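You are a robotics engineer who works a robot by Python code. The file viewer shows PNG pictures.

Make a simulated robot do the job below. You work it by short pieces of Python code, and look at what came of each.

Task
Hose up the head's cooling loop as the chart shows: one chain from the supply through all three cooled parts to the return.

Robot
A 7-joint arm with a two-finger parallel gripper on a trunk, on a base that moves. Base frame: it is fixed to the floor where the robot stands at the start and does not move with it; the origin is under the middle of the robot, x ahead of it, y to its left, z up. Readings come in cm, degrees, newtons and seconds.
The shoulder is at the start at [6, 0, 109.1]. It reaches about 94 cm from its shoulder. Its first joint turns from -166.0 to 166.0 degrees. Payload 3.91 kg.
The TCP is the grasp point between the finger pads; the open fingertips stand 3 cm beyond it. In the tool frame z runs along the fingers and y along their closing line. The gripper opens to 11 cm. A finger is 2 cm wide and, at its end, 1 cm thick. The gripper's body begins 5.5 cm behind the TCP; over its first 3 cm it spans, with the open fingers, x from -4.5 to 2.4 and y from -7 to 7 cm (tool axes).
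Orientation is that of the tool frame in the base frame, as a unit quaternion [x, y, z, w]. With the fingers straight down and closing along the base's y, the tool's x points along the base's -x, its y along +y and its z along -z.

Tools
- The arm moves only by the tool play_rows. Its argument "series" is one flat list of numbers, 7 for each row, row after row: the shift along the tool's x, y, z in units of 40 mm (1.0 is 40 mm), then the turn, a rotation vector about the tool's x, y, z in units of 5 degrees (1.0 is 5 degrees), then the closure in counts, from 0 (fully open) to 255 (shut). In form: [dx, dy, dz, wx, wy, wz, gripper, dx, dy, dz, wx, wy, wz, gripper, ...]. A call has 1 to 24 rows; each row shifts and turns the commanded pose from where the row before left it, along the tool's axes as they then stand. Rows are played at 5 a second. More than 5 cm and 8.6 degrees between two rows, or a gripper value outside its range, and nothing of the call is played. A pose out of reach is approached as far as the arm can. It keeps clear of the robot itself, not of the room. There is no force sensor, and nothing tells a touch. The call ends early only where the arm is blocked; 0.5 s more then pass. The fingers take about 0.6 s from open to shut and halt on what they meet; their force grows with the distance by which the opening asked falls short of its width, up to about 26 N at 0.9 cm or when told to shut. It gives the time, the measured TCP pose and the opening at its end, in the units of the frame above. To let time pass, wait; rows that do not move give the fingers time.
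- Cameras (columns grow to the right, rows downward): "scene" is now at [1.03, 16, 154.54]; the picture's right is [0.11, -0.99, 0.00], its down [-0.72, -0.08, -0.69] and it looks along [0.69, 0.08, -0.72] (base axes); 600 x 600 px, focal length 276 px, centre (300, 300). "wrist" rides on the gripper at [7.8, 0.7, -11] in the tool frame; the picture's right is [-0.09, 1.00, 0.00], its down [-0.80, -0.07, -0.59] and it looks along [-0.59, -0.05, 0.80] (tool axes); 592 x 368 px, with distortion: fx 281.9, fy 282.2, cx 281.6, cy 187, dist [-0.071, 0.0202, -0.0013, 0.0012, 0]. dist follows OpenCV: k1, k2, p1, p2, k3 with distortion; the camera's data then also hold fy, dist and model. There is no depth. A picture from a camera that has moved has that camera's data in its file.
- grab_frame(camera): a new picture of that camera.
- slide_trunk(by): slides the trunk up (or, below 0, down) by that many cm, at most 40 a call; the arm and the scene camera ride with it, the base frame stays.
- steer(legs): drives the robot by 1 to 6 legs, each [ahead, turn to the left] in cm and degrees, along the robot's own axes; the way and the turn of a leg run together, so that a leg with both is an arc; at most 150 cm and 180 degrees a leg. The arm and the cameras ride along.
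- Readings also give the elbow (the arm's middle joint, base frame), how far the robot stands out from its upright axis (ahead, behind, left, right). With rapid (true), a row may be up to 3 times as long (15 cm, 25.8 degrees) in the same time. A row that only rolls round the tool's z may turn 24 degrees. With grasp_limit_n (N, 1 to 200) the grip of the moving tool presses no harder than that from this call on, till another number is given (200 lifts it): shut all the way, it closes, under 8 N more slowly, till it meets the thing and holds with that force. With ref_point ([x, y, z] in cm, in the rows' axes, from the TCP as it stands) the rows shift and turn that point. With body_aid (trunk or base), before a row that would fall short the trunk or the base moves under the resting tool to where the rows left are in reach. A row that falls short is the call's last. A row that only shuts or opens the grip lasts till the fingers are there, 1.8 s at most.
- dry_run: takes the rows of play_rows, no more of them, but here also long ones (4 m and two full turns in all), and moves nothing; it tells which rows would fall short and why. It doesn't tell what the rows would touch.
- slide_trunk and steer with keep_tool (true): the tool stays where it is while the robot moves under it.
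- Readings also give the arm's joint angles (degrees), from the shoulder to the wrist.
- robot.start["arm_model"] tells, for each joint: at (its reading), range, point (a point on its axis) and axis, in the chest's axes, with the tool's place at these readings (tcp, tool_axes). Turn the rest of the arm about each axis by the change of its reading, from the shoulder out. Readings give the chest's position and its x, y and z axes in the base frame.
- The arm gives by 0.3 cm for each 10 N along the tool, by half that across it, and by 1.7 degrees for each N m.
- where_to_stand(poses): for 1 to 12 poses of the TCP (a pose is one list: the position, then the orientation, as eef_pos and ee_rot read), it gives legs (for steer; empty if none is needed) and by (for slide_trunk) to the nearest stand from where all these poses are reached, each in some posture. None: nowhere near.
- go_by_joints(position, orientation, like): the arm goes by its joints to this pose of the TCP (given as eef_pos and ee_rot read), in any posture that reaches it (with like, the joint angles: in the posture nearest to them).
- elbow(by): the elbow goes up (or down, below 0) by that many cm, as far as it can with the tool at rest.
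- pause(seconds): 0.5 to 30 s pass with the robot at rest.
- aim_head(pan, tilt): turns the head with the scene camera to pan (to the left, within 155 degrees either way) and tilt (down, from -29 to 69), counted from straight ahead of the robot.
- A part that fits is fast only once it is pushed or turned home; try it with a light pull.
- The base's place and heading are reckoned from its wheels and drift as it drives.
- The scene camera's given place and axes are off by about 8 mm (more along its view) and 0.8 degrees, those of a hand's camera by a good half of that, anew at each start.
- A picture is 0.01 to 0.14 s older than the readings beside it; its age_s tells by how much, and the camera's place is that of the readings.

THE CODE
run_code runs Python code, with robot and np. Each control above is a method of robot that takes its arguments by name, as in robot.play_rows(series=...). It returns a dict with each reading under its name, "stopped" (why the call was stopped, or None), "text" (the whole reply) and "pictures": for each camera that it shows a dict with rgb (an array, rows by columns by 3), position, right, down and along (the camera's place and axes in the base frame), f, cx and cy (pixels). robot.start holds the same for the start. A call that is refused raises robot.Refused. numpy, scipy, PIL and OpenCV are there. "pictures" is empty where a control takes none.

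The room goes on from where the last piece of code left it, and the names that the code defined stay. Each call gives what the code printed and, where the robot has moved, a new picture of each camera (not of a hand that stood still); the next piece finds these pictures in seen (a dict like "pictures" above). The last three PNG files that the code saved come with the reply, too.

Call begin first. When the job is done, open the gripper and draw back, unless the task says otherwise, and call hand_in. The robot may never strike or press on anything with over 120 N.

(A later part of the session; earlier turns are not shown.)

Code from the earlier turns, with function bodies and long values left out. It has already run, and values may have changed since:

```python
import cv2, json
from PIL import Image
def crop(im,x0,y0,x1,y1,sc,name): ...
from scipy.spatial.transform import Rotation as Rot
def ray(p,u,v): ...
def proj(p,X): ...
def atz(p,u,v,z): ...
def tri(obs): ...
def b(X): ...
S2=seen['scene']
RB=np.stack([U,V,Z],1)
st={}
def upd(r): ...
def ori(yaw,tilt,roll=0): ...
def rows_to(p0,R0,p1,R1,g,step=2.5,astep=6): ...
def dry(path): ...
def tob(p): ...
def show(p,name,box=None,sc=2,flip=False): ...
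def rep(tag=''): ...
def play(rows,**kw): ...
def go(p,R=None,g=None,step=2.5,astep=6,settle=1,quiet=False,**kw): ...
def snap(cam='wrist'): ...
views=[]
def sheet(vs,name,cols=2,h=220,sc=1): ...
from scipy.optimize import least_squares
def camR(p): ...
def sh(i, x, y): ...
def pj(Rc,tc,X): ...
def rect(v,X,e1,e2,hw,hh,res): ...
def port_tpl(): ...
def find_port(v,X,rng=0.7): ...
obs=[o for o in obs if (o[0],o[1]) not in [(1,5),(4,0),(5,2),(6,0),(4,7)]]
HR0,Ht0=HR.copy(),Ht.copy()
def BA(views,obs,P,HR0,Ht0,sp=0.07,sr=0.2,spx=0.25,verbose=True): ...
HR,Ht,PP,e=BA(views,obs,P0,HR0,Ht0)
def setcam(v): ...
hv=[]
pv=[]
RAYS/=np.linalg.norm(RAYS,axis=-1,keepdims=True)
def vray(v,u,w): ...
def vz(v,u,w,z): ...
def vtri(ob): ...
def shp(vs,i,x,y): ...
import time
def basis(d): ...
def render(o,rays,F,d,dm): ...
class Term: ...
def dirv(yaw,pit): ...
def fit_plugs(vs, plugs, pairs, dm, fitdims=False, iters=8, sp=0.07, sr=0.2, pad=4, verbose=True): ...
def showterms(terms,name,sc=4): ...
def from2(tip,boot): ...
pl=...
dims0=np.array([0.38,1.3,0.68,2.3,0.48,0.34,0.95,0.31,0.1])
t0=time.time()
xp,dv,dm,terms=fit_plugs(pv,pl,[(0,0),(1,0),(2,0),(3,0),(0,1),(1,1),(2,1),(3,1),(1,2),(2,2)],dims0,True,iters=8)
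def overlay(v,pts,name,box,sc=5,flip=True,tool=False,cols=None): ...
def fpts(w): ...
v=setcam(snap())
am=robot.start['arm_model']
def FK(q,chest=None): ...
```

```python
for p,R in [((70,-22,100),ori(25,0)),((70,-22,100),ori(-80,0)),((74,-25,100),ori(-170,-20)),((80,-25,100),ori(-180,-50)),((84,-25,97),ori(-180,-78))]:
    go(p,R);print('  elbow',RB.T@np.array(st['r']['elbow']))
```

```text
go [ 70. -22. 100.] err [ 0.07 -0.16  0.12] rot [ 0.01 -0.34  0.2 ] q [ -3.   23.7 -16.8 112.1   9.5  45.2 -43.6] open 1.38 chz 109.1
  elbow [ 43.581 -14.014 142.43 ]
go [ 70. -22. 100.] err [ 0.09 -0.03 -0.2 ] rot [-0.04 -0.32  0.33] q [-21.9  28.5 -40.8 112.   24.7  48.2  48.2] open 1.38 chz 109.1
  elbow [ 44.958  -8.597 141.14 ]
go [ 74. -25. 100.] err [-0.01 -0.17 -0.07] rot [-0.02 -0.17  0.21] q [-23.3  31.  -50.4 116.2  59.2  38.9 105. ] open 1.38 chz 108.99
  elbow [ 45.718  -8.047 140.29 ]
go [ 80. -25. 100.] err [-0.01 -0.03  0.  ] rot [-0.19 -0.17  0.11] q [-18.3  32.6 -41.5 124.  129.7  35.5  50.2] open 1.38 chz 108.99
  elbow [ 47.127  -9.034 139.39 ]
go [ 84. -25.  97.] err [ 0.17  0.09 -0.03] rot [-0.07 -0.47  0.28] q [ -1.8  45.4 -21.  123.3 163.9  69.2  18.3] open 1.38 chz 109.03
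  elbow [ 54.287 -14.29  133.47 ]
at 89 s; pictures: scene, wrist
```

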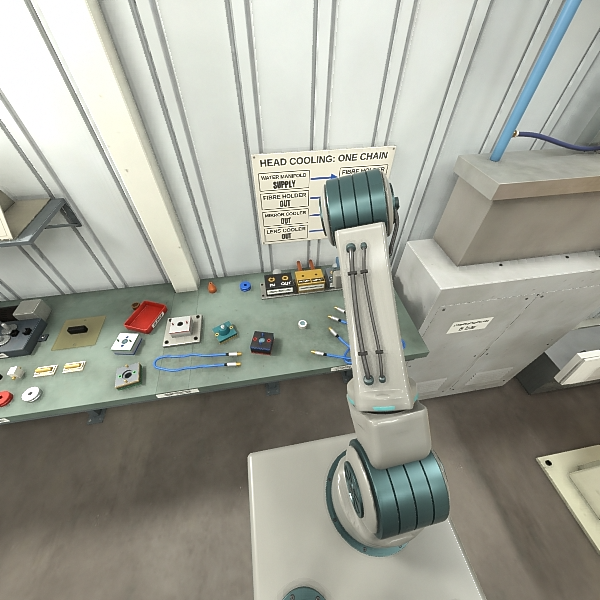

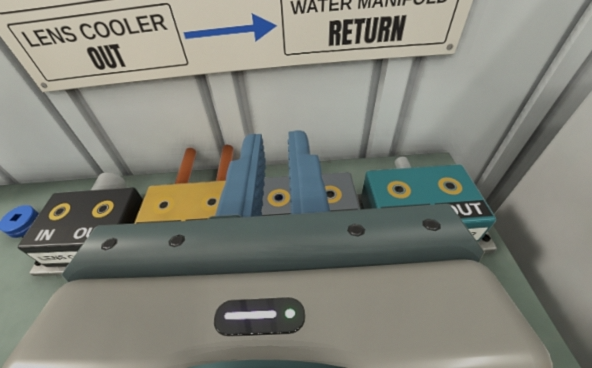

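```python
iv=[]
for p,R in [((88.4,-24.6,93),ori(-165,-78)),((88.6,-36,92),ori(-175,-78)),((88.6,-8,92.5),ori(-155,-78)),((87,-18,96),ori(-160,-60))]:
    go(p,R,settle=2);print('  elbow',RB.T@np.array(st['r']['elbow']));iv.append(setcam(snap()))
    if len(iv)==3: sc3=snap('scene')
def sheet(vs,name,cols=2,h=230,sc=1,flip=True):
    ims=[v['rgb'][:h][::-1,::-1] if flip else v['rgb'][:h] for v in vs]
    while len(ims)%cols: ims.append(np.zeros_like(ims[0]))
    im=np.vstack([np.hstack(ims[i:i+cols]) for i in range(0,len(ims),cols)])
    Image.fromarray(cv2.resize(im,None,fx=sc,fy=sc,interpolation=cv2.INTER_CUBIC)).save(name)
sheet(iv,'a.png',flip=False);show(sc3,'b.png',(200,180,450,400),4)
```

```text
go [ 88.4 -24.6  93. ] err [-0.12 -0.01  0.23] rot [ 0.07 -0.24  0.3 ] q [  4.   54.5 -20.5 109.6 145.6  72.2  24. ] open 1.38 chz 109.03
  elbow [ 57.967 -17.446 128.18 ]
go [ 88.6 -36.   92. ] err [ 0.01 -0.27  0.15] rot [ 0.01 -0.29  0.28] q [ 12.   58.3 -22.7 103.  146.9  70.2  27.9] open 1.38 chz 108.98
  elbow [ 58.103 -22.193 125.72 ]
go [88.6 -8.  92.5] err [-0.2   0.02 -0.05] rot [-0.09 -0.26  0.15] q [ -7.8  53.5 -14.  112.  151.6  69.5  17.3] open 1.38 chz 109.23
  elbow [ 57.516 -10.099 129.02 ]
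go [ 87. -18.  96.] err [ 0.07  0.2  -0.01] rot [-0.15 -0.16  0.1 ] q [ -3.3  42.  -20.3 113.1 131.4  47.7  33.6] open 1.38 chz 109.02
  elbow [ 52.998 -13.666 134.93 ]
at 97 s; pictures: scene, wrist, a.png, b.png
```

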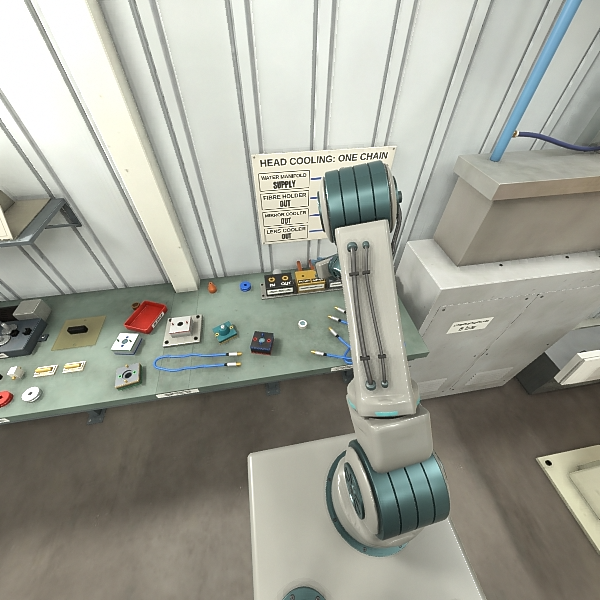

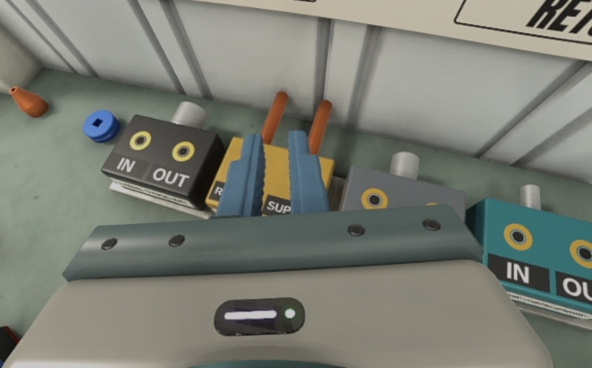

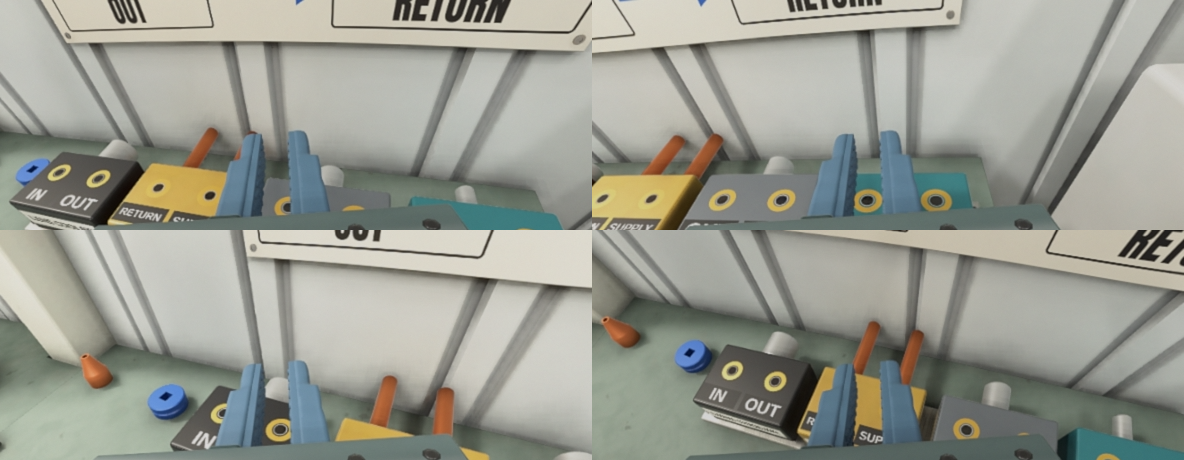

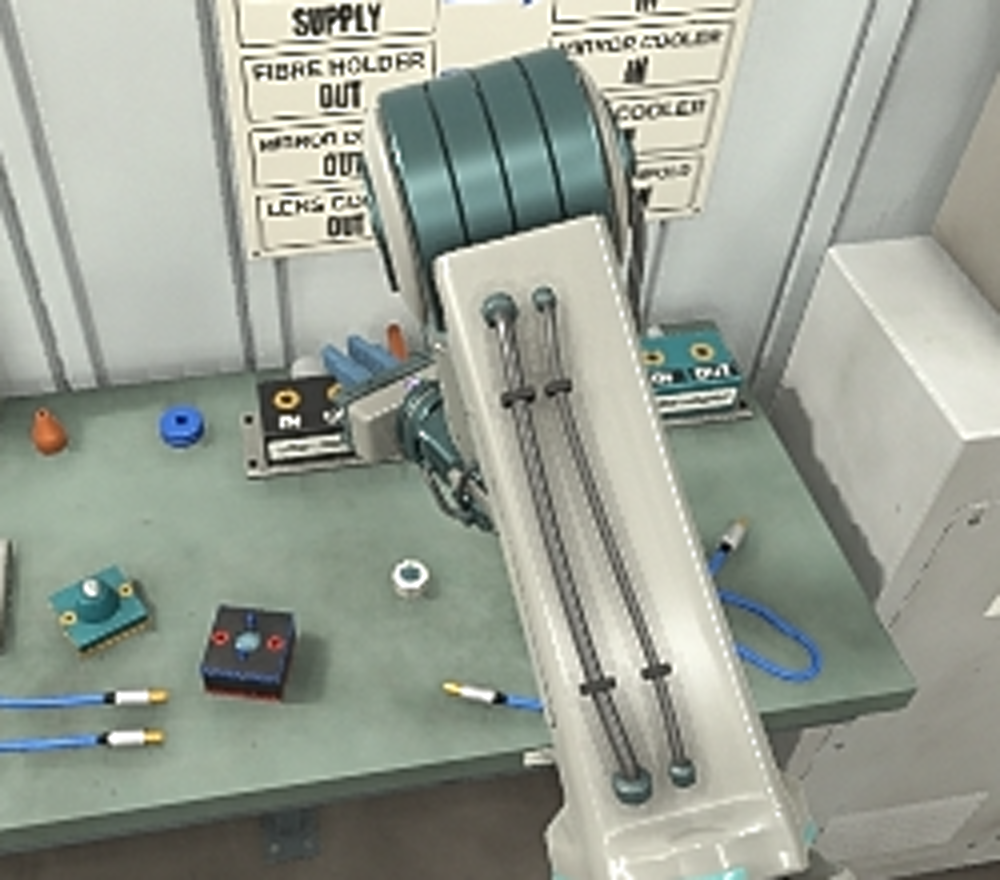

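```python
allv=views+iv
obs2=list(obs)
use={0:[0,1,2,4],1:[2,3,4,5,6,7],2:[1],3:[0,1,4,6]}
tiles=[]
for j,ks in use.items():
    for k in ks:
        uv,sc,im=find_port(iv[j],PP[k],0.7);tiles.append(im);print(j,k,round(sc,2),uv-pj(iv[j]['Rc'],iv[j]['tc'],PP[k])[0] if uv is not None else None)
        if sc>0.8: obs2.append((10+j,k,uv))
Image.fromarray(np.hstack(tiles)).save('a.png')
HR,Ht,PP,e=BA(allv,obs2,PP,HR0,Ht0,spx=0.15)
print(PP)
for w,o in ((11,[(181,141.3),(373.6,125)]),):
    print(pj(HR,Ht,np.array([(1,-w/2,3),(1,w/2,3)])))
print(pj(HR,Ht,np.array([(1,-.69,3),(1,.69,3)])),'obs',220+(960-627)/8-.5,220+(960-410)/8-.5)
```

```text
0 0 0 None
0 1 0.87 [6.056 0.417]
0 2 0.94 [6.206 0.351]
0 4 0.73 [5.066 0.332]
1 2 0.93 [ 5.073 -1.008]
1 3 0.94 [ 4.888 -0.976]
1 4 0.92 [ 4.57  -0.875]
1 5 0.93 [ 4.547 -0.968]
1 6 0.88 [ 4.385 -1.31 ]
1 7 0.83 [ 3.918 -0.888]
2 1 0.87 [ 5.121 -1.802]
3 0 0.86 [ 3.425 -0.044]
3 1 0.88 [4.012 0.181]
3 4 0.89 [6.25  0.551]
3 6 0.88 [7.295 0.689]
he [ 0.066  0.221 -0.79   0.048  0.152 -0.015] sd [0.066 0.033 0.084 0.174 0.075 0.12 ]
rms 0.055152950102774864 med 0.028118643120251363 71
[[ 0.018 -0.027 -0.042 -0.183  0.004  0.135]
 [-0.135 -0.059  0.074 -0.101  0.131  0.143]
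 [ 0.005 -0.001 -0.003  0.209 -0.006 -0.133]
 [ 0.122  0.047  0.058  0.198 -0.2    0.093]
 [ 0.093 -0.011  0.1   -0.375 -0.121  0.008]
 [-0.043 -0.055  0.07  -0.124 -0.031 -0.166]
 [-0.088 -0.024 -0.117  0.032  0.179  0.028]
 [ 0.032  0.009 -0.093  0.103  0.01  -0.237]
 [-0.012  0.021 -0.015  0.021  0.018  0.036]
 [ 0.05   0.031 -0.014  0.091 -0.113 -0.026]
 [-0.01   0.07   0.069  0.19  -0.017  0.07 ]
 [-0.069 -0.067  0.039  0.004  0.035  0.045]
 [-0.044 -0.038 -0.047 -0.039  0.051 -0.005]
 [ 0.081  0.104 -0.079 -0.044 -0.059 -0.079]]
[[ 91.068  -1.851  86.973]
 [ 91.064  -6.635  86.946]
 [ 91.04  -13.034  86.948]
 [ 91.021 -17.822  86.959]
 [ 90.995 -24.197  86.946]
 [ 90.984 -28.968  86.939]
 [ 90.952 -35.315  86.945]
 [ 90.943 -40.071  86.926]]
[[181.297 138.63 ]
 [371.274 123.105]]
[[262.519 131.595]
 [286.53  129.629]] obs 261.125 288.25
at 97 s; pictures: a.png
```

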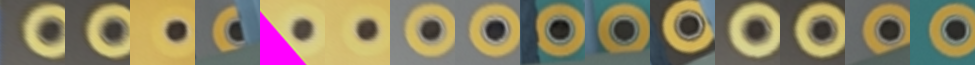

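```python
YC=0.0
dm=np.array([0.44,1.29,0.685,2.39,0.445,0.32,0.975,0.33,0.19])
for p,R in [((78,-25,100),ori(-170,-20)),((70,-22,100),ori(-80,0)),((68,-19,95),ori(0,5))]: go(p,R,quiet=True)
gv=[]
for p,R in [((68,-18.5,89),ori(-20,8)),((68,-18.8,88),ori(26,12))]:
    go(p,R,g=175,settle=2);gv.append(setcam(snap()))
for v in pv: setcam(v)
xp3,dv,_,terms=fit_plugs(gv+pv[1:4],[xp[0]],[(i,0) for i in range(5)],dm,iters=5)
showterms(terms,'a.png',3)
```

```text
go [ 68.  -18.5  89. ] err [-0.15  0.07 -0.04] rot [-0.32 -0.28  0.26] q [ -3.5  31.5 -10.6 125.1  11.3  16.2   4.7] open 3.5 chz 109.02
go [ 68.  -18.8  88. ] err [ 0.19 -0.01 -0.05] rot [-0.35 -0.21  0.05] q [ 21.8  33.1  13.8 126.1  -3.7  11.5 -32.7] open 3.5 chz 109.02
plugs
 [[ 69.015 -18.518  82.831  26.173  -1.78 ]] 
sd [0.035 0.034 0.039 0.123 0.234] 
dev [[-0.056  0.021 -0.04   0.086 -0.11  -0.384]
 [ 0.137  0.078  0.035 -0.038  0.099  0.129]
 [ 0.014 -0.099 -0.043 -0.064 -0.055  0.49 ]
 [-0.027  0.015 -0.008  0.001  0.054 -0.046]
 [-0.067 -0.015  0.057 -0.019  0.065 -0.195]] 
rms [np.float64(8.3), np.float64(7.0), np.float64(6.4), np.float64(5.7), np.float64(10.5)]
at 109 s; pictures: scene, wrist, a.png
```

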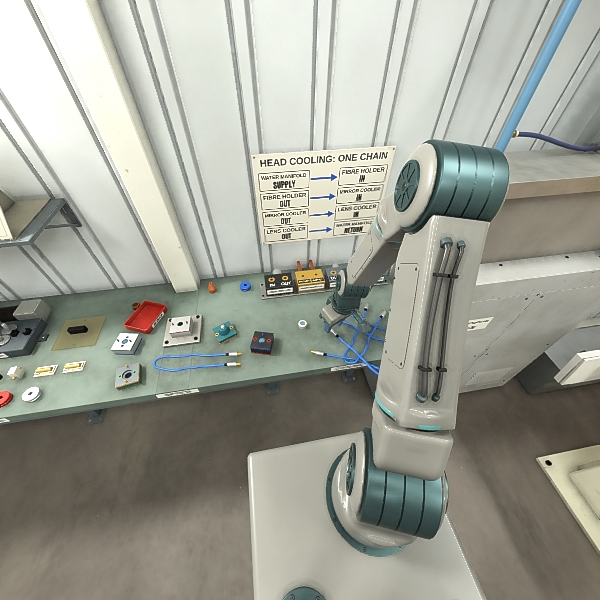

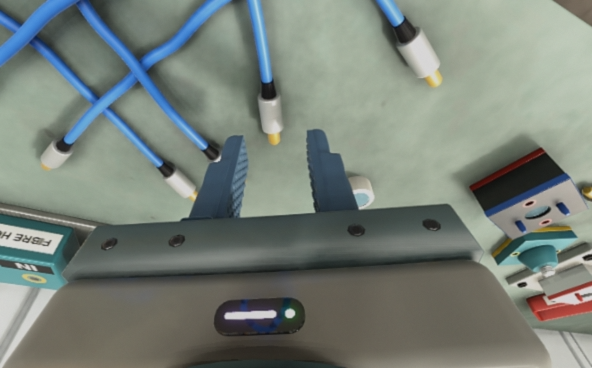

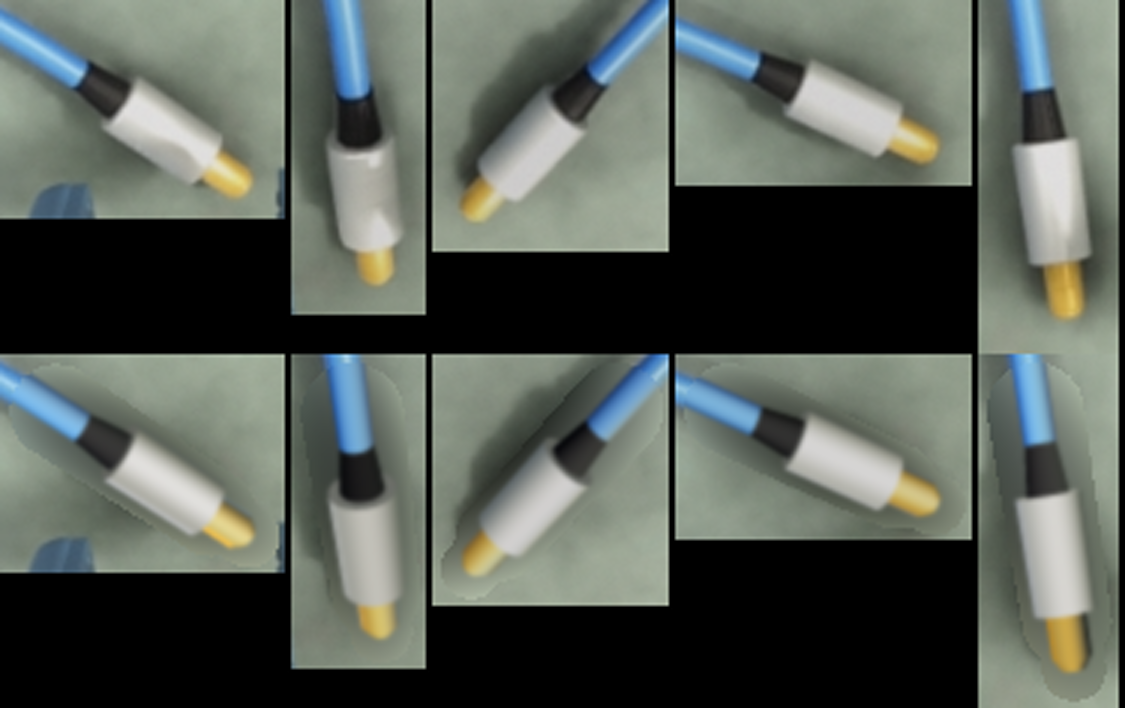

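```python
ZT=82.15
def grasp_pose(x,sG=1.45,a=12,clear=0.08):
    F=np.array(x[:3]);d=dirv(x[3],x[4]);G=F-sG*d;t=a+x[4];R=ori(x[3],t)
    tz=ZT+clear+3*np.cos(np.radians(t))+abs(np.sin(np.radians(t)))
    zg=max((tz-G[2])/np.cos(np.radians(t)),2.2)
    return G-zg*R[:,2],R,zg
def inhand(v,Ft,dt,prior=None,iters=6,pad=1.5,show_=None,mask=None):
    # single view fit in tool axes; returns F,d in tool frame
    Ft=np.array(Ft,float);dt=np.array(dt,float);F0=Ft.copy();d0=dt.copy()
    vv=dict(rgb=v['rgb'],Rc=HR,tc=Ht)
    for it in range(iters):
        T=Term(vv,Ft,dt,dm,pad=pad+(2 if it<2 else 0),extra=mask)
        f=lambda F,d,keep=False:T.res((F-Ht)@HR,d@HR/np.linalg.norm(d),dm,keep)
        wn=f(Ft,dt,True)
        if it>1:T.w=wn
        r0=f(Ft,dt);a=np.array([0,1.,0]);c=np.cross(a,dt);c/=np.linalg.norm(c)
        J=[(f(Ft+.03*e,dt)-f(Ft-.03*e,dt))/.06 for e in np.eye(3)]+[(f(Ft,dt+.015*e)-f(Ft,dt-.015*e))/.03 for e in (a,c)]
        J=np.array(J).T;pw=1/np.array(prior if prior is not None else [1,1,1,.3,.3])**2
        H=J.T@J+np.diag(pw);g=J.T@r0+pw*np.r_[Ft-F0,(dt-d0)@a,(dt-d0)@c]
        dx=-np.linalg.solve(H,g);Ft=Ft+dx[:3];dt=dt+dx[3]*a+dx[4]*c;dt/=np.linalg.norm(dt)
    f(Ft,dt,True)
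    print('inhand F',Ft,'tip',Ft+dt*dm[1],'a',round(np.degrees(np.arctan2(-dt[0],dt[2])),2),'side',round(np.degrees(dt[1]),2),'sd',np.sqrt(np.diag(np.linalg.inv(H))),'rms',round(T.rms,1))
    return Ft,dt,T
p,R,zg=grasp_pose(xp3[0]);print(p,zg)
go(p+[0,0,1.0],R,settle=1);go(p,R,step=.5,settle=2)
v0=setcam(snap())
Ft=R.T@(xp3[0,:3]-p);dt=R.T@dirv(*xp3[0,3:]);print(Ft,dt)
Ft1,dt1,T1=inhand(v0,Ft,dt,pad=4)
go(p,R,g=255,settle=3)
v1=setcam(snap())
Ft2,dt2,T2=inhand(v1,Ft1*[1,0,1],dt1*[1,0,1],pad=4)
showterms([T1,T2],'a.png',5)
```

```text
[ 67.313 -19.355  85.36 ] 2.5239973640891153
go [ 67.31 -19.35  86.36] err [ 0.24 -0.01 -0.03] rot [-0.31 -0.23 -0.05] q [ 20.5  35.   11.7 125.9  -4.5  11.1 -32.3] open 3.5 chz 109.02
go [ 67.31 -19.35  85.36] err [ 0.29 -0.1  -0.04] rot [-0.31 -0.23 -0.05] q [ 20.3  36.6  11.2 125.8  -4.8   9.7 -32.4] open 3.5 chz 109.02
[-1.418  0.     2.825] [-0.978  0.     0.208]
inhand F [-1.337  0.047  2.948] tip [-2.606  0.047  3.185] a 79.42 side -0.01 sd [0.027 0.008 0.04  0.002 0.005] rms 7.0
go [ 67.31 -19.35  85.36] err [ 0.29 -0.1  -0.06] rot [-0.31 -0.23 -0.05] q [ 20.2  36.6  11.2 125.8  -4.8   9.7 -32.4] open 1.28 chz 109.02
inhand F [-1.286 -0.012  2.835] tip [-2.554 -0.019  3.073] a 79.38 side -0.3 sd [0.028 0.007 0.04  0.002 0.005] rms 11.4
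at 112 s; pictures: scene, wrist, a.png
```

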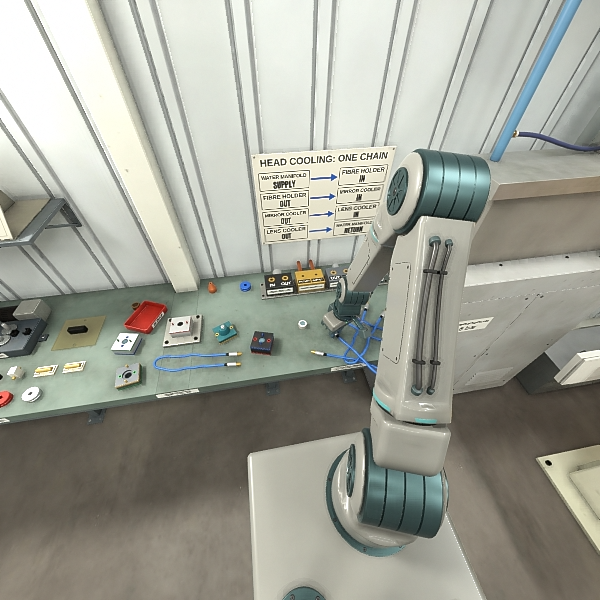

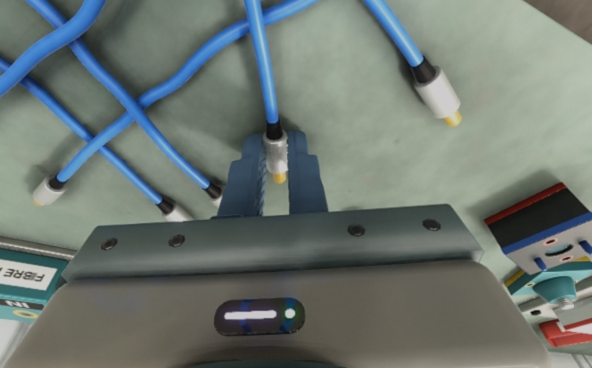

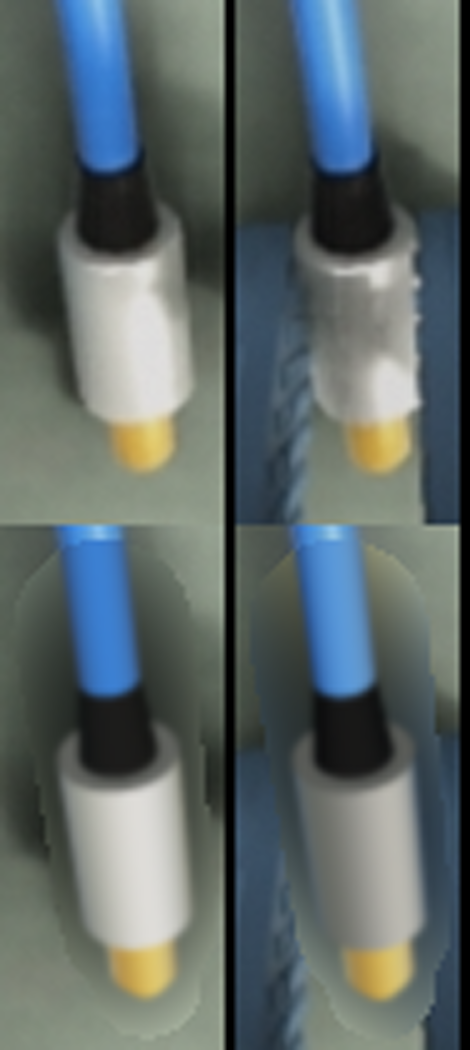

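```python
go(st['cp']+[0,0,8],step=1,settle=2)
v2=setcam(snap());_,_,T=inhand(v2,Ft2,dt2,pad=4)
r=upd(robot.elbow(by=-8));print(st['q'],RB.T@np.array(r['elbow']),st['p']-st['cp'])
def scn(name='b.png',box=(200,210,460,430),sc=4):
    p=snap('scene');show(p,name,box,sc);return p
scn()
```

```text
go [ 67.31 -19.35  93.36] err [ 0.09 -0.15 -0.13] rot [-0.31 -0.23 -0.05] q [ 24.2  25.4  15.6 125.9  -2.6  20.9 -33.6] open 1.28 chz 109.02
inhand F [-1.247 -0.048  2.8  ] tip [-2.507 -0.079  3.077] a 77.6 side -1.41 sd [0.026 0.007 0.037 0.002 0.005] rms 15.8
[ 63.   45.9  66.1 125.9 -64.2  40.3  19.9] [ 41.482 -37.923 134.33 ] [ 0.116 -0.21   0.   ]
at 117 s; pictures: scene, wrist, b.png
```

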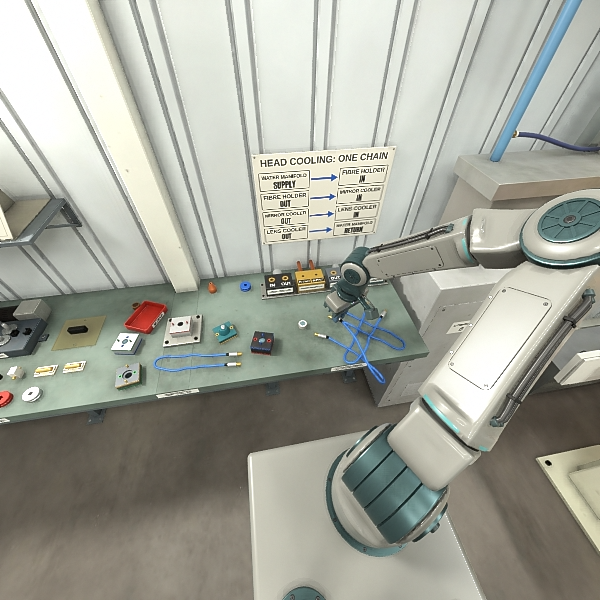

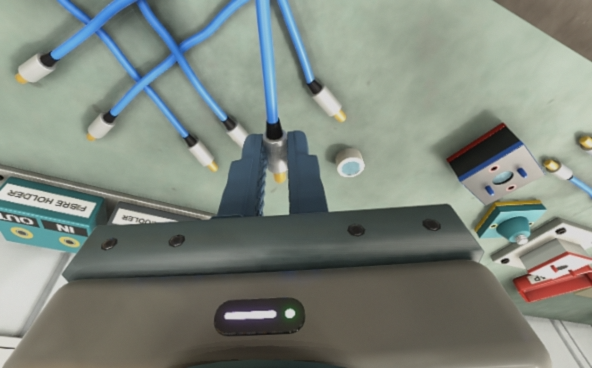

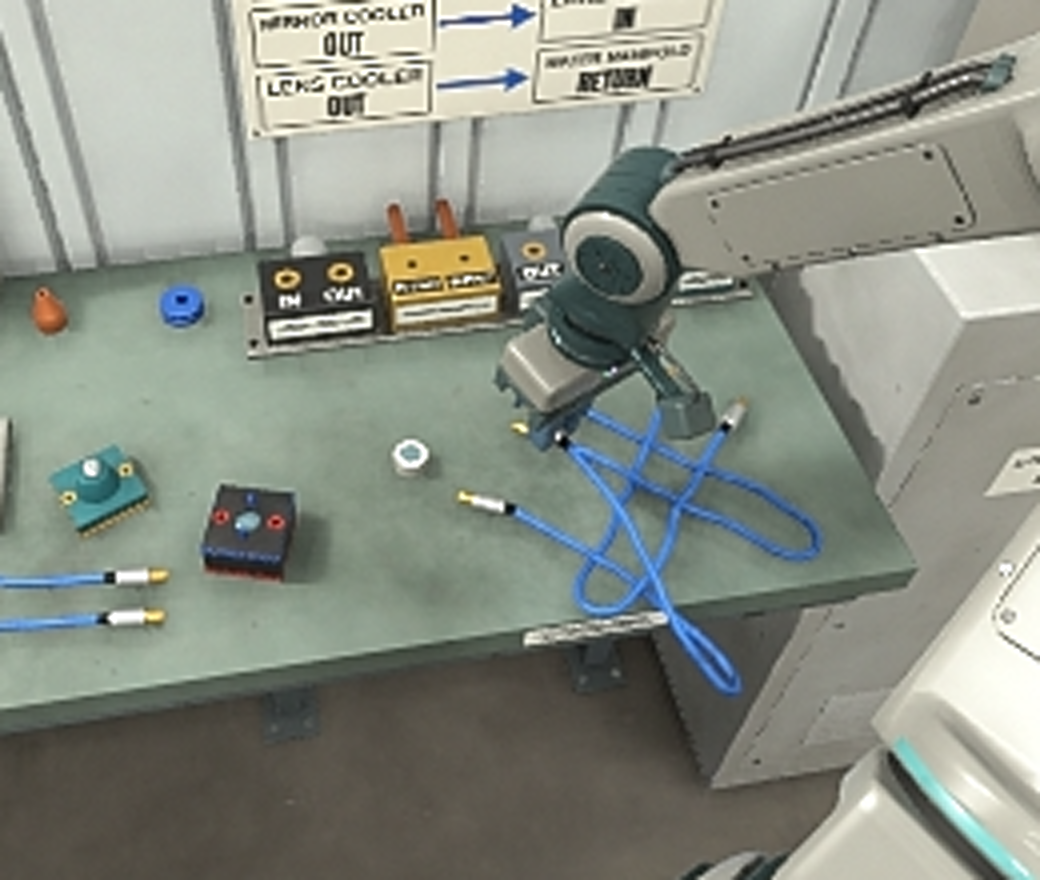

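```python
go((66,-21,102),ori(30,-15),step=1,astep=3,settle=3)
scn()
```

```text
go [ 66. -21. 102.] err [ 0.28  0.04 -0.05] rot [-0.34 -0.13  0.16] q [ 56.4  43.   70.4 110.8 -45.8  76.7   4.7] open 1.28 chz 109.06
at 120 s; pictures: scene, wrist, b.png
```

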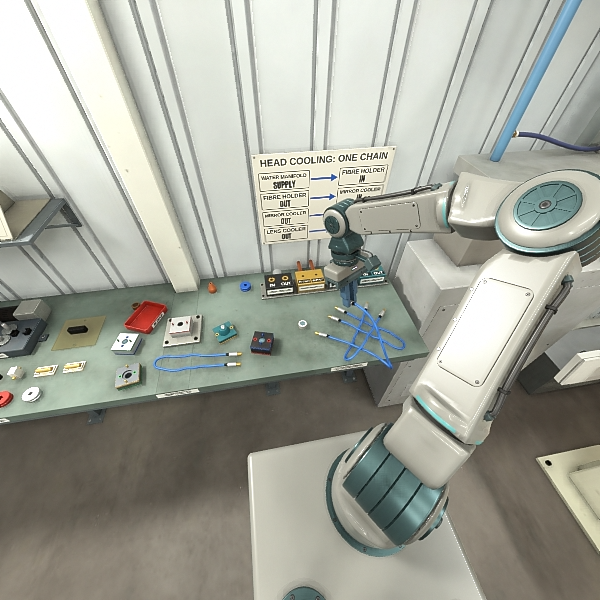

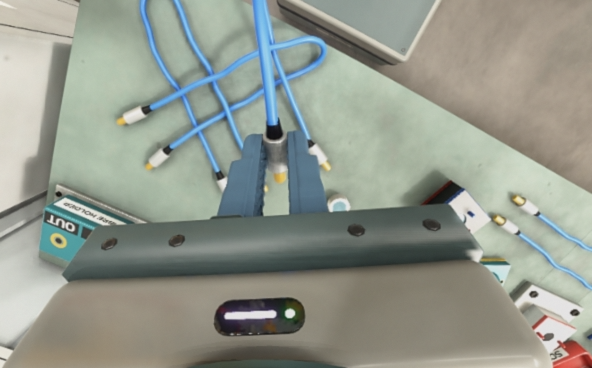

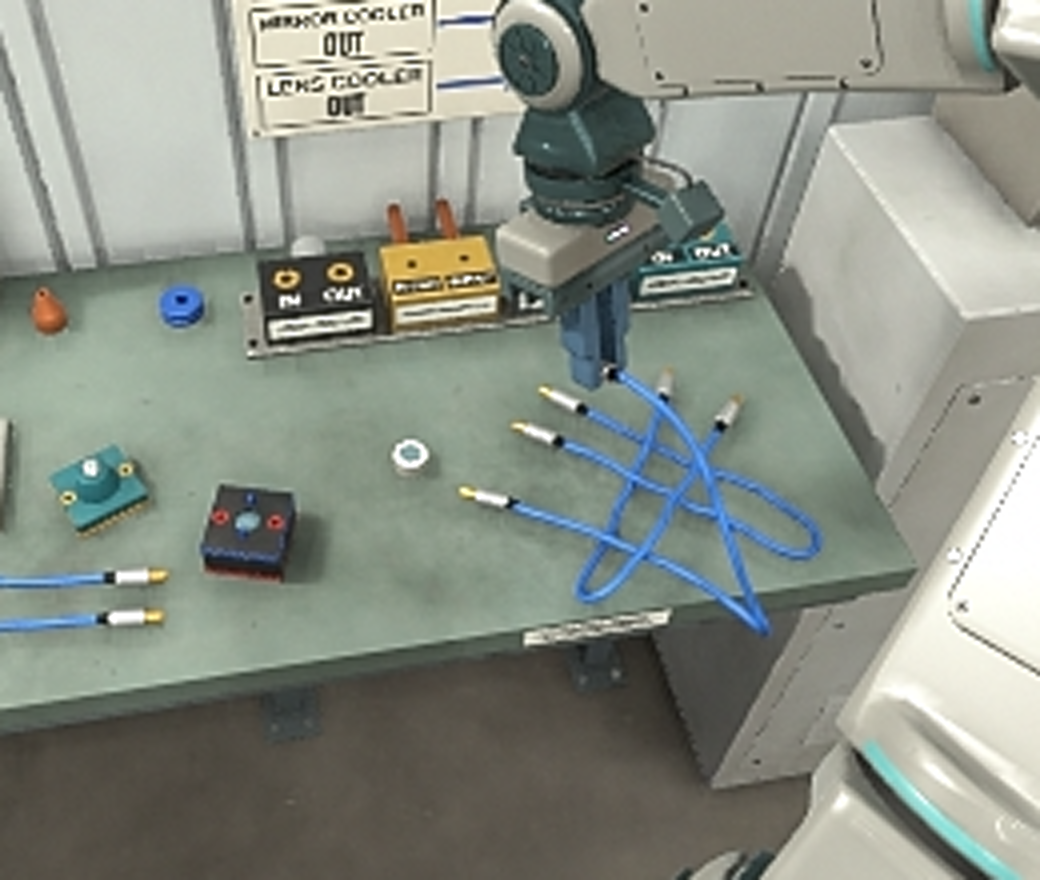

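```python
go((67,-23,112),ori(35,-30),step=1,astep=3,settle=3)
scn(box=(200,190,460,410))
```

```text
go [ 67. -23. 112.] err [0.11 0.17 0.03] rot [ 0.04  0.01 -0.18] q [ 49.8  39.4  68.8  95.4 -42.  102.1  -7. ] open 1.28 chz 108.99
at 123 s; pictures: scene, wrist, b.png
```

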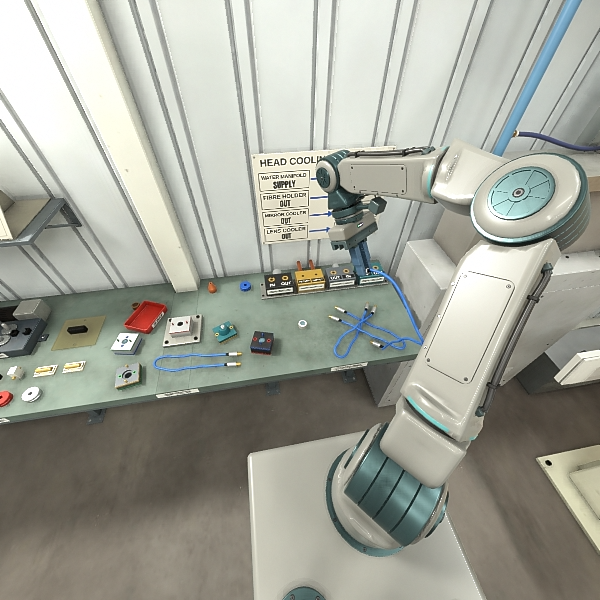

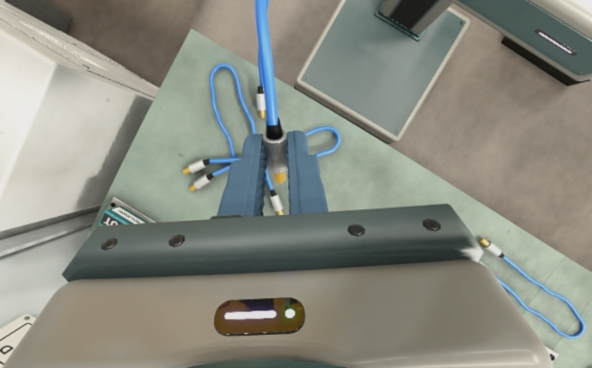

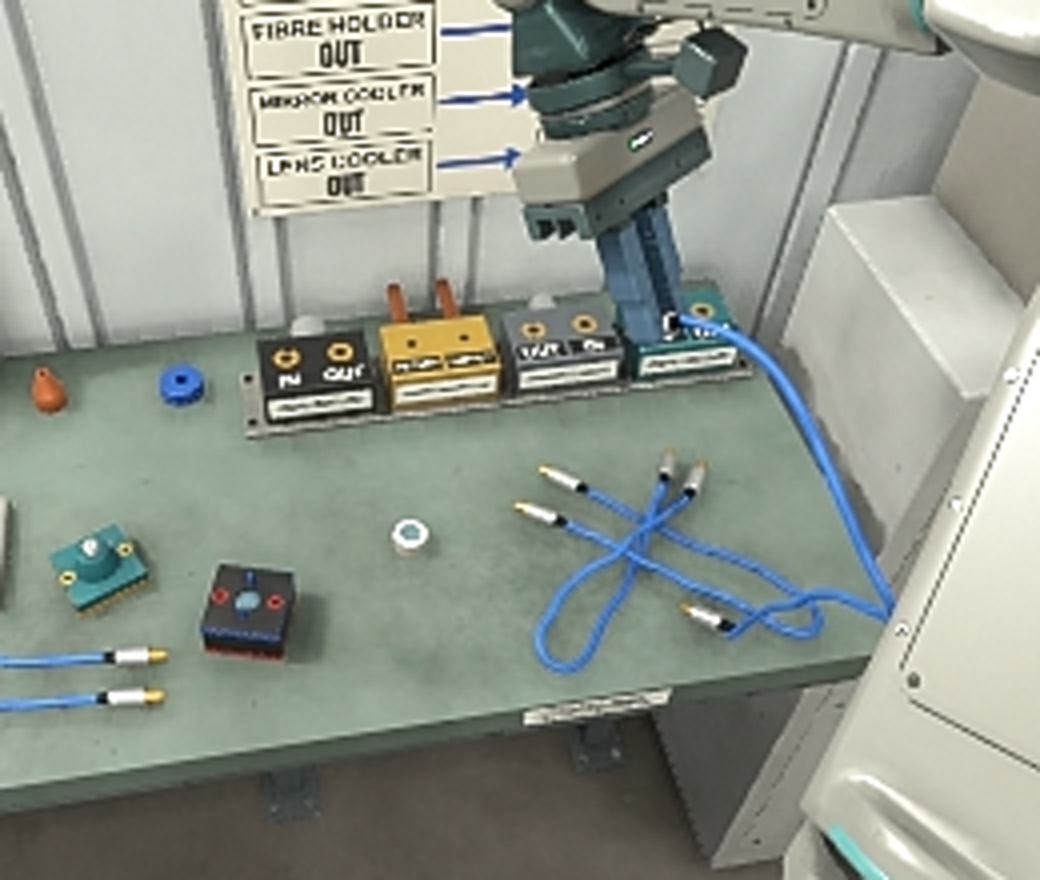

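```python
upd(robot.pause(seconds=2))
scn(box=(200,190,460,410))
v2=setcam(snap());_,_,T=inhand(v2,Ft2,dt2,pad=2)
```

```text
inhand F [-1.18  -0.053  2.724] tip [-2.435 -0.093  3.02 ] a 76.73 side -1.77 sd [0.027 0.007 0.039 0.003 0.005] rms 13.2
at 129 s; pictures: scene, wrist, b.png
```

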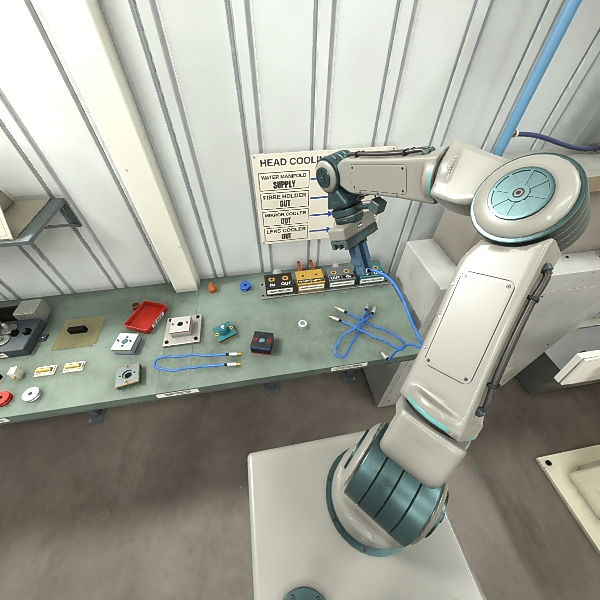

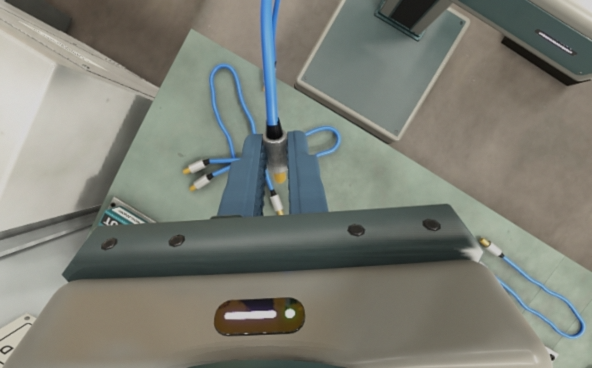

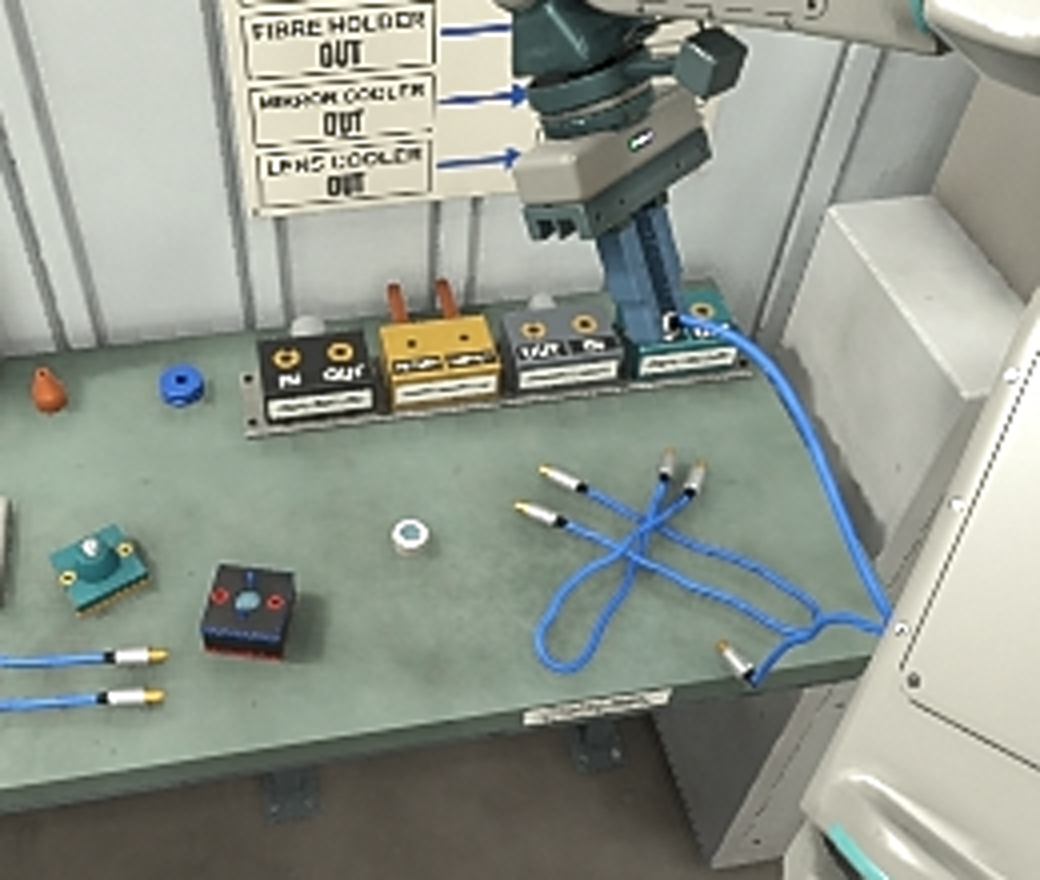

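```python
go((72,-17,121),ori(45,-20),step=1,astep=3,settle=3)
upd(robot.pause(seconds=2))
scn(box=(200,170,460,410))
```

```text
go [ 72. -17. 121.] err [-0.02  0.25 -0.04] rot [-0.15 -0.06  0.06] q [ 41.1  36.1  70.7  80.1 -39.9 106.1 -17.6] open 1.28 chz 109.01
at 134 s; pictures: scene, wrist, b.png
```

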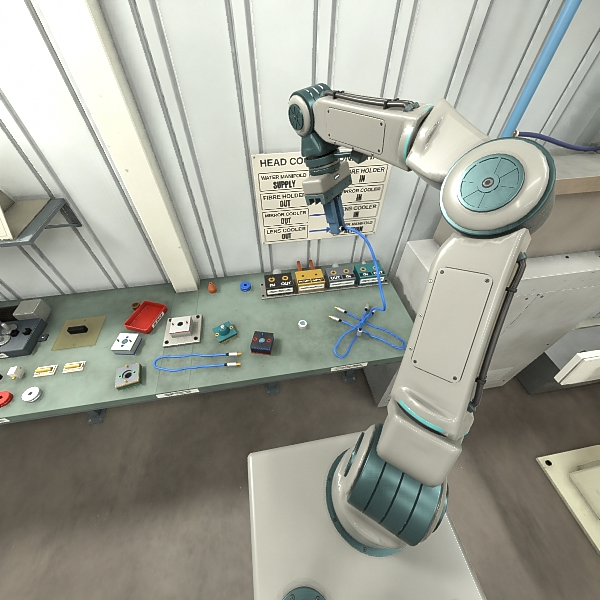

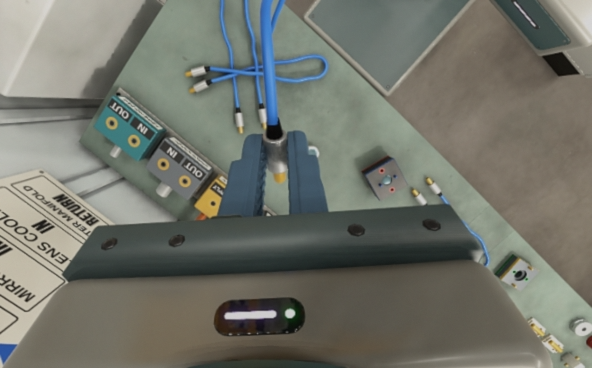

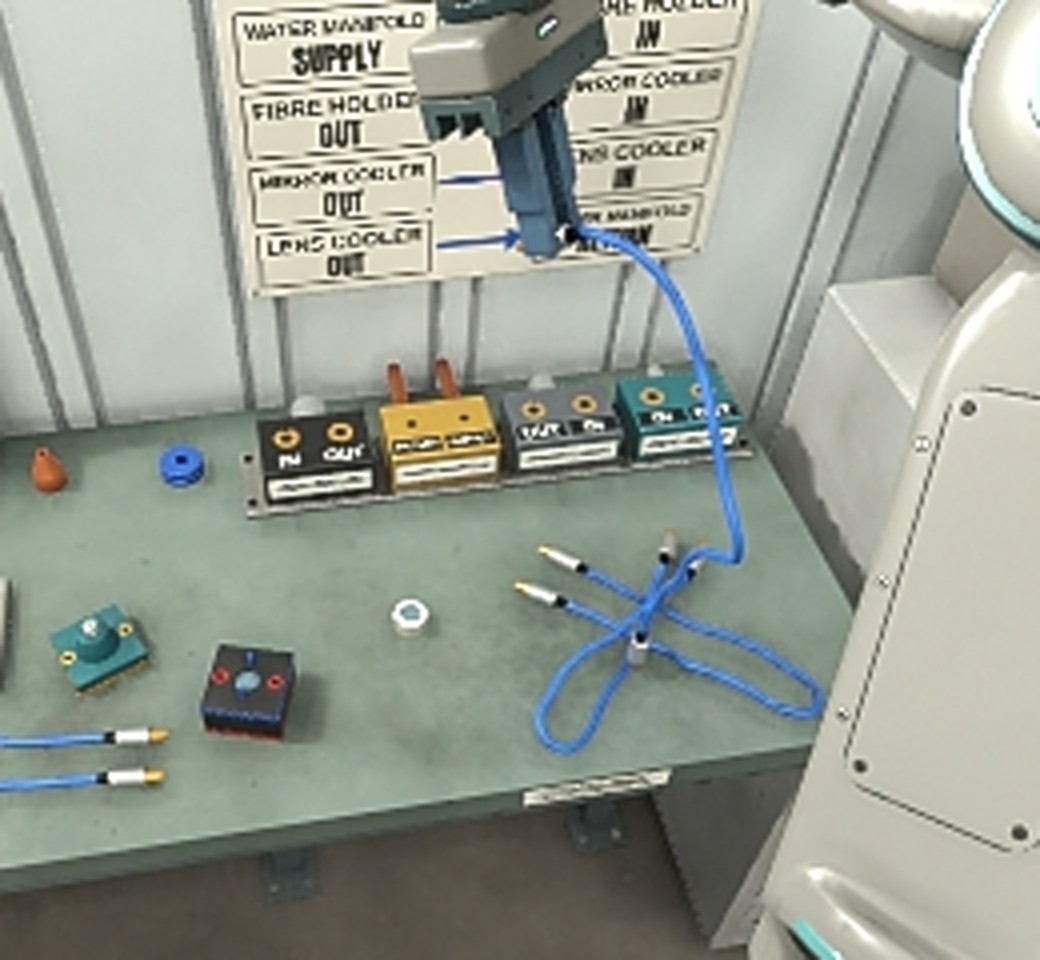

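```python
sp_=snap('scene')
def c2(x,y): return (200+(x+.5)/4-.5,170+(y+.5)/4-.5)
px=[c2(287,438),c2(340,432),c2(412,424),c2(464,417),c2(533,409),c2(585,404),c2(652,396)]
X=[PP[i] for i in range(7)]
# table features seen by wrist earlier
vv=setcam(hv[2]);corner=vz(hv[2],591-477,219-(388-220),ZT);print('corner',corner)
px+=[(430,351)];X+=[corner]
px+=[c2(542,550)];X+=[np.array([77.41,-22.8,82.84])+1.0*dirv(46.7,0)]
px=np.array(px);X=np.array(X)
def scam(p,x):
    q=dict(p);Rd=Rot.from_rotvec(np.radians(x[3:])).as_matrix()
    q['position']=p['position']+x[:3]
    for k in('right','down','along'): q[k]=Rd@p[k]
    return q
sol=least_squares(lambda x:np.r_[(proj(scam(sp_,x),X)-px).ravel()/0.4,x[:3]/0.8,x[3:]/0.8],np.zeros(6));SX=sol.x
print(SX,(proj(scam(sp_,SX),X)-px).round(1).T,(proj(sp_,X)-px).round(1).T)
def topmap(p=None,z=82.6,u0=48,u1=102,v0=-50,v1=36,res=0.07,name='c.png'):
    if p is None: p=snap('scene')
    q=scam(p,SX);us=np.arange(u1,u0,-res);vs=np.arange(v1,v0,-res)
    Vv,Uu=np.meshgrid(vs,us);uv=proj(q,np.stack([Uu.ravel(),Vv.ravel(),np.full(Uu.size,z)],1)).astype(np.float32).reshape(len(us),len(vs),2)
    im=cv2.remap(p['rgb'],uv[...,0],uv[...,1],cv2.INTER_CUBIC)
    for u in range(int(np.ceil(u0/10))*10,u1,10):
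        cv2.putText(im,str(u),(2,int((u1-u)/res)+4),0,.5,(255,255,0),1)
        for v in range(int(np.ceil(v0/10))*10,v1,10): cv2.drawMarker(im,(int((v1-v)/res),int((u1-u)/res)),(255,255,0),cv2.MARKER_CROSS,7,1)
    for v in range(int(np.ceil(v0/10))*10,v1,10): cv2.putText(im,str(v),(int((v1-v)/res)-12,14),0,.5,(255,0,0),1)
    Image.fromarray(im).save(name);return q
topmap(sp_)
S2b=tob(S2);topmap(S2b,name='b.png')
```

```text
corner [ 56.828 -46.1    82.15 ]
[ 0.075  0.04   0.063  0.331 -0.02  -0.259] [[-0.1  0.1 -0.1  0.   0.1 -0.1 -0.   0.  -0. ]
 [-0.  -0.  -0.1  0.1  0.2 -0.   0.   0.1 -0.2]] [[-0.4 -0.2 -0.4 -0.3 -0.2 -0.4 -0.3 -0.9 -0.6]
 [-0.3 -0.2 -0.2  0.2  0.3  0.2  0.4  0.8 -0.1]]
at 134 s; pictures: c.png, b.png
```

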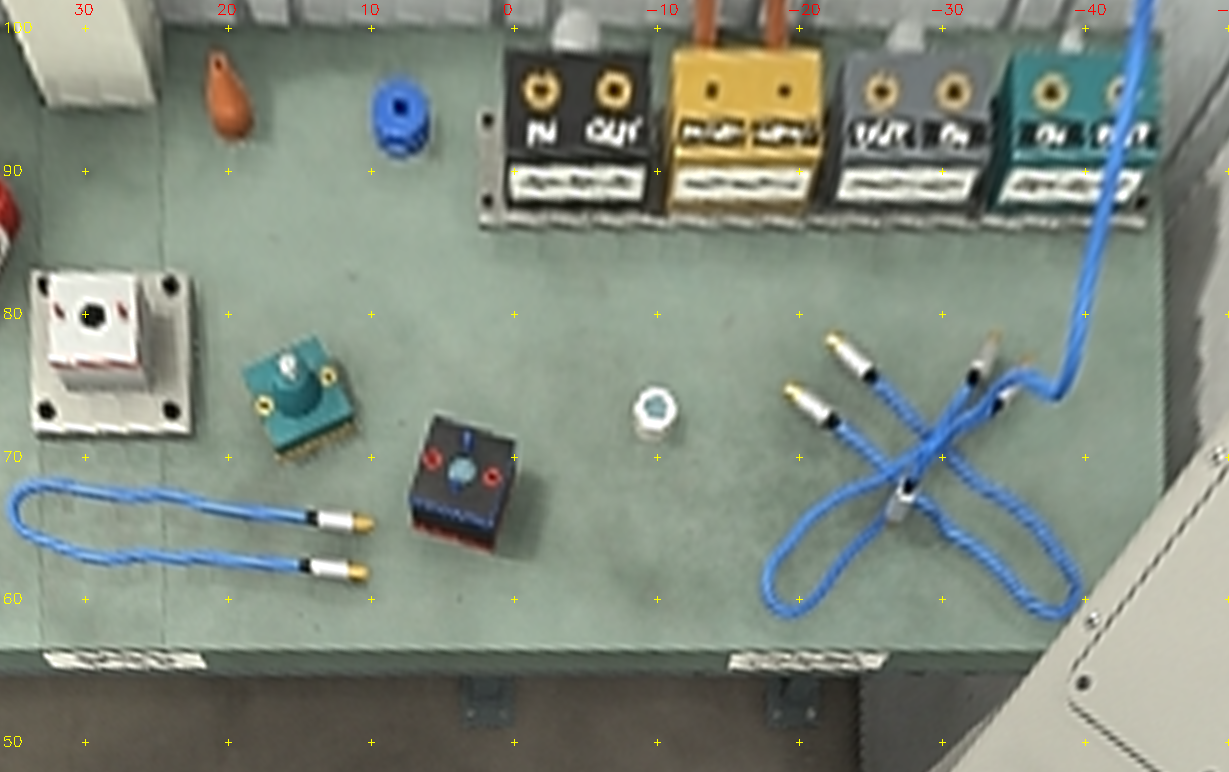

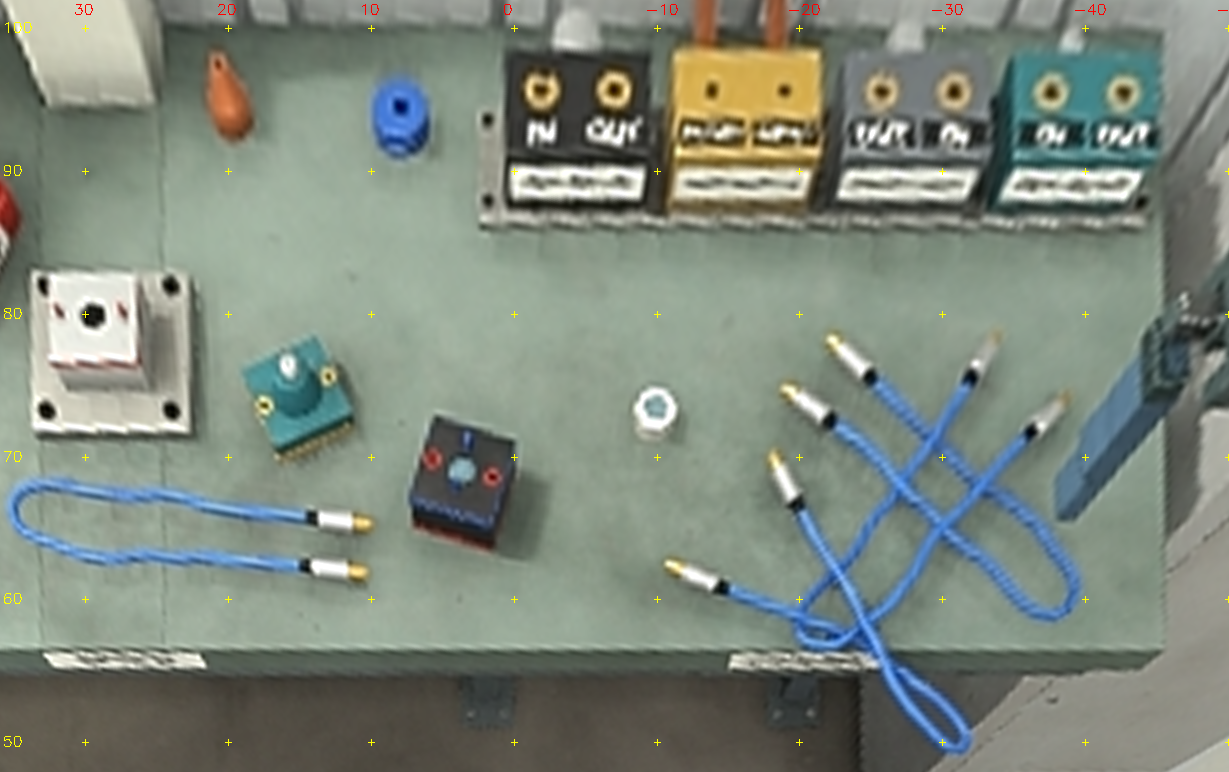

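```python
path=[((72,-17,126),ori(45,-15)),((73,-14,126),ori(90,-20)),((72,-15,125),ori(130,-35)),((70,-17,123),ori(160,-55))]
r=dry(path)
if 'every row' in r['text']:
    for p,R in path: go(p,R,step=1.2,astep=4,settle=0)
    upd(robot.pause(seconds=3))
    scn(box=(200,150,460,410))
```

```text
every row is in reach
go [ 72. -17. 126.] err [ 0.05  0.04 -0.12] rot [-0.13 -0.07  0.21] q [ 42.9  33.2  72.6  74.4 -37.1 107.8 -21.2] open 1.28 chz 109.01
go [ 73. -14. 126.] err [-0.02  0.23 -0.07] rot [-0.36 -0.43 -0.06] q [ 41.4  31.7  78.   80.9 -48.3 102.5 -57.6] open 1.28 chz 109.04
go [ 72. -15. 125.] err [-0.13  0.15 -0.13] rot [-0.49 -0.05  0.11] q [ 61.9  26.9  96.4 102.1 -62.6  83.7 -85.7] open 1.28 chz 109.07
go [ 70. -17. 123.] err [-0.13  0.13 -0.02] rot [0.03 0.07 0.37] q [ 87.2  38.2 119.7 127.8 -91.2  64.4 -90.6] open 1.28 chz 109.07
at 146 s; pictures: scene, wrist, b.png
```

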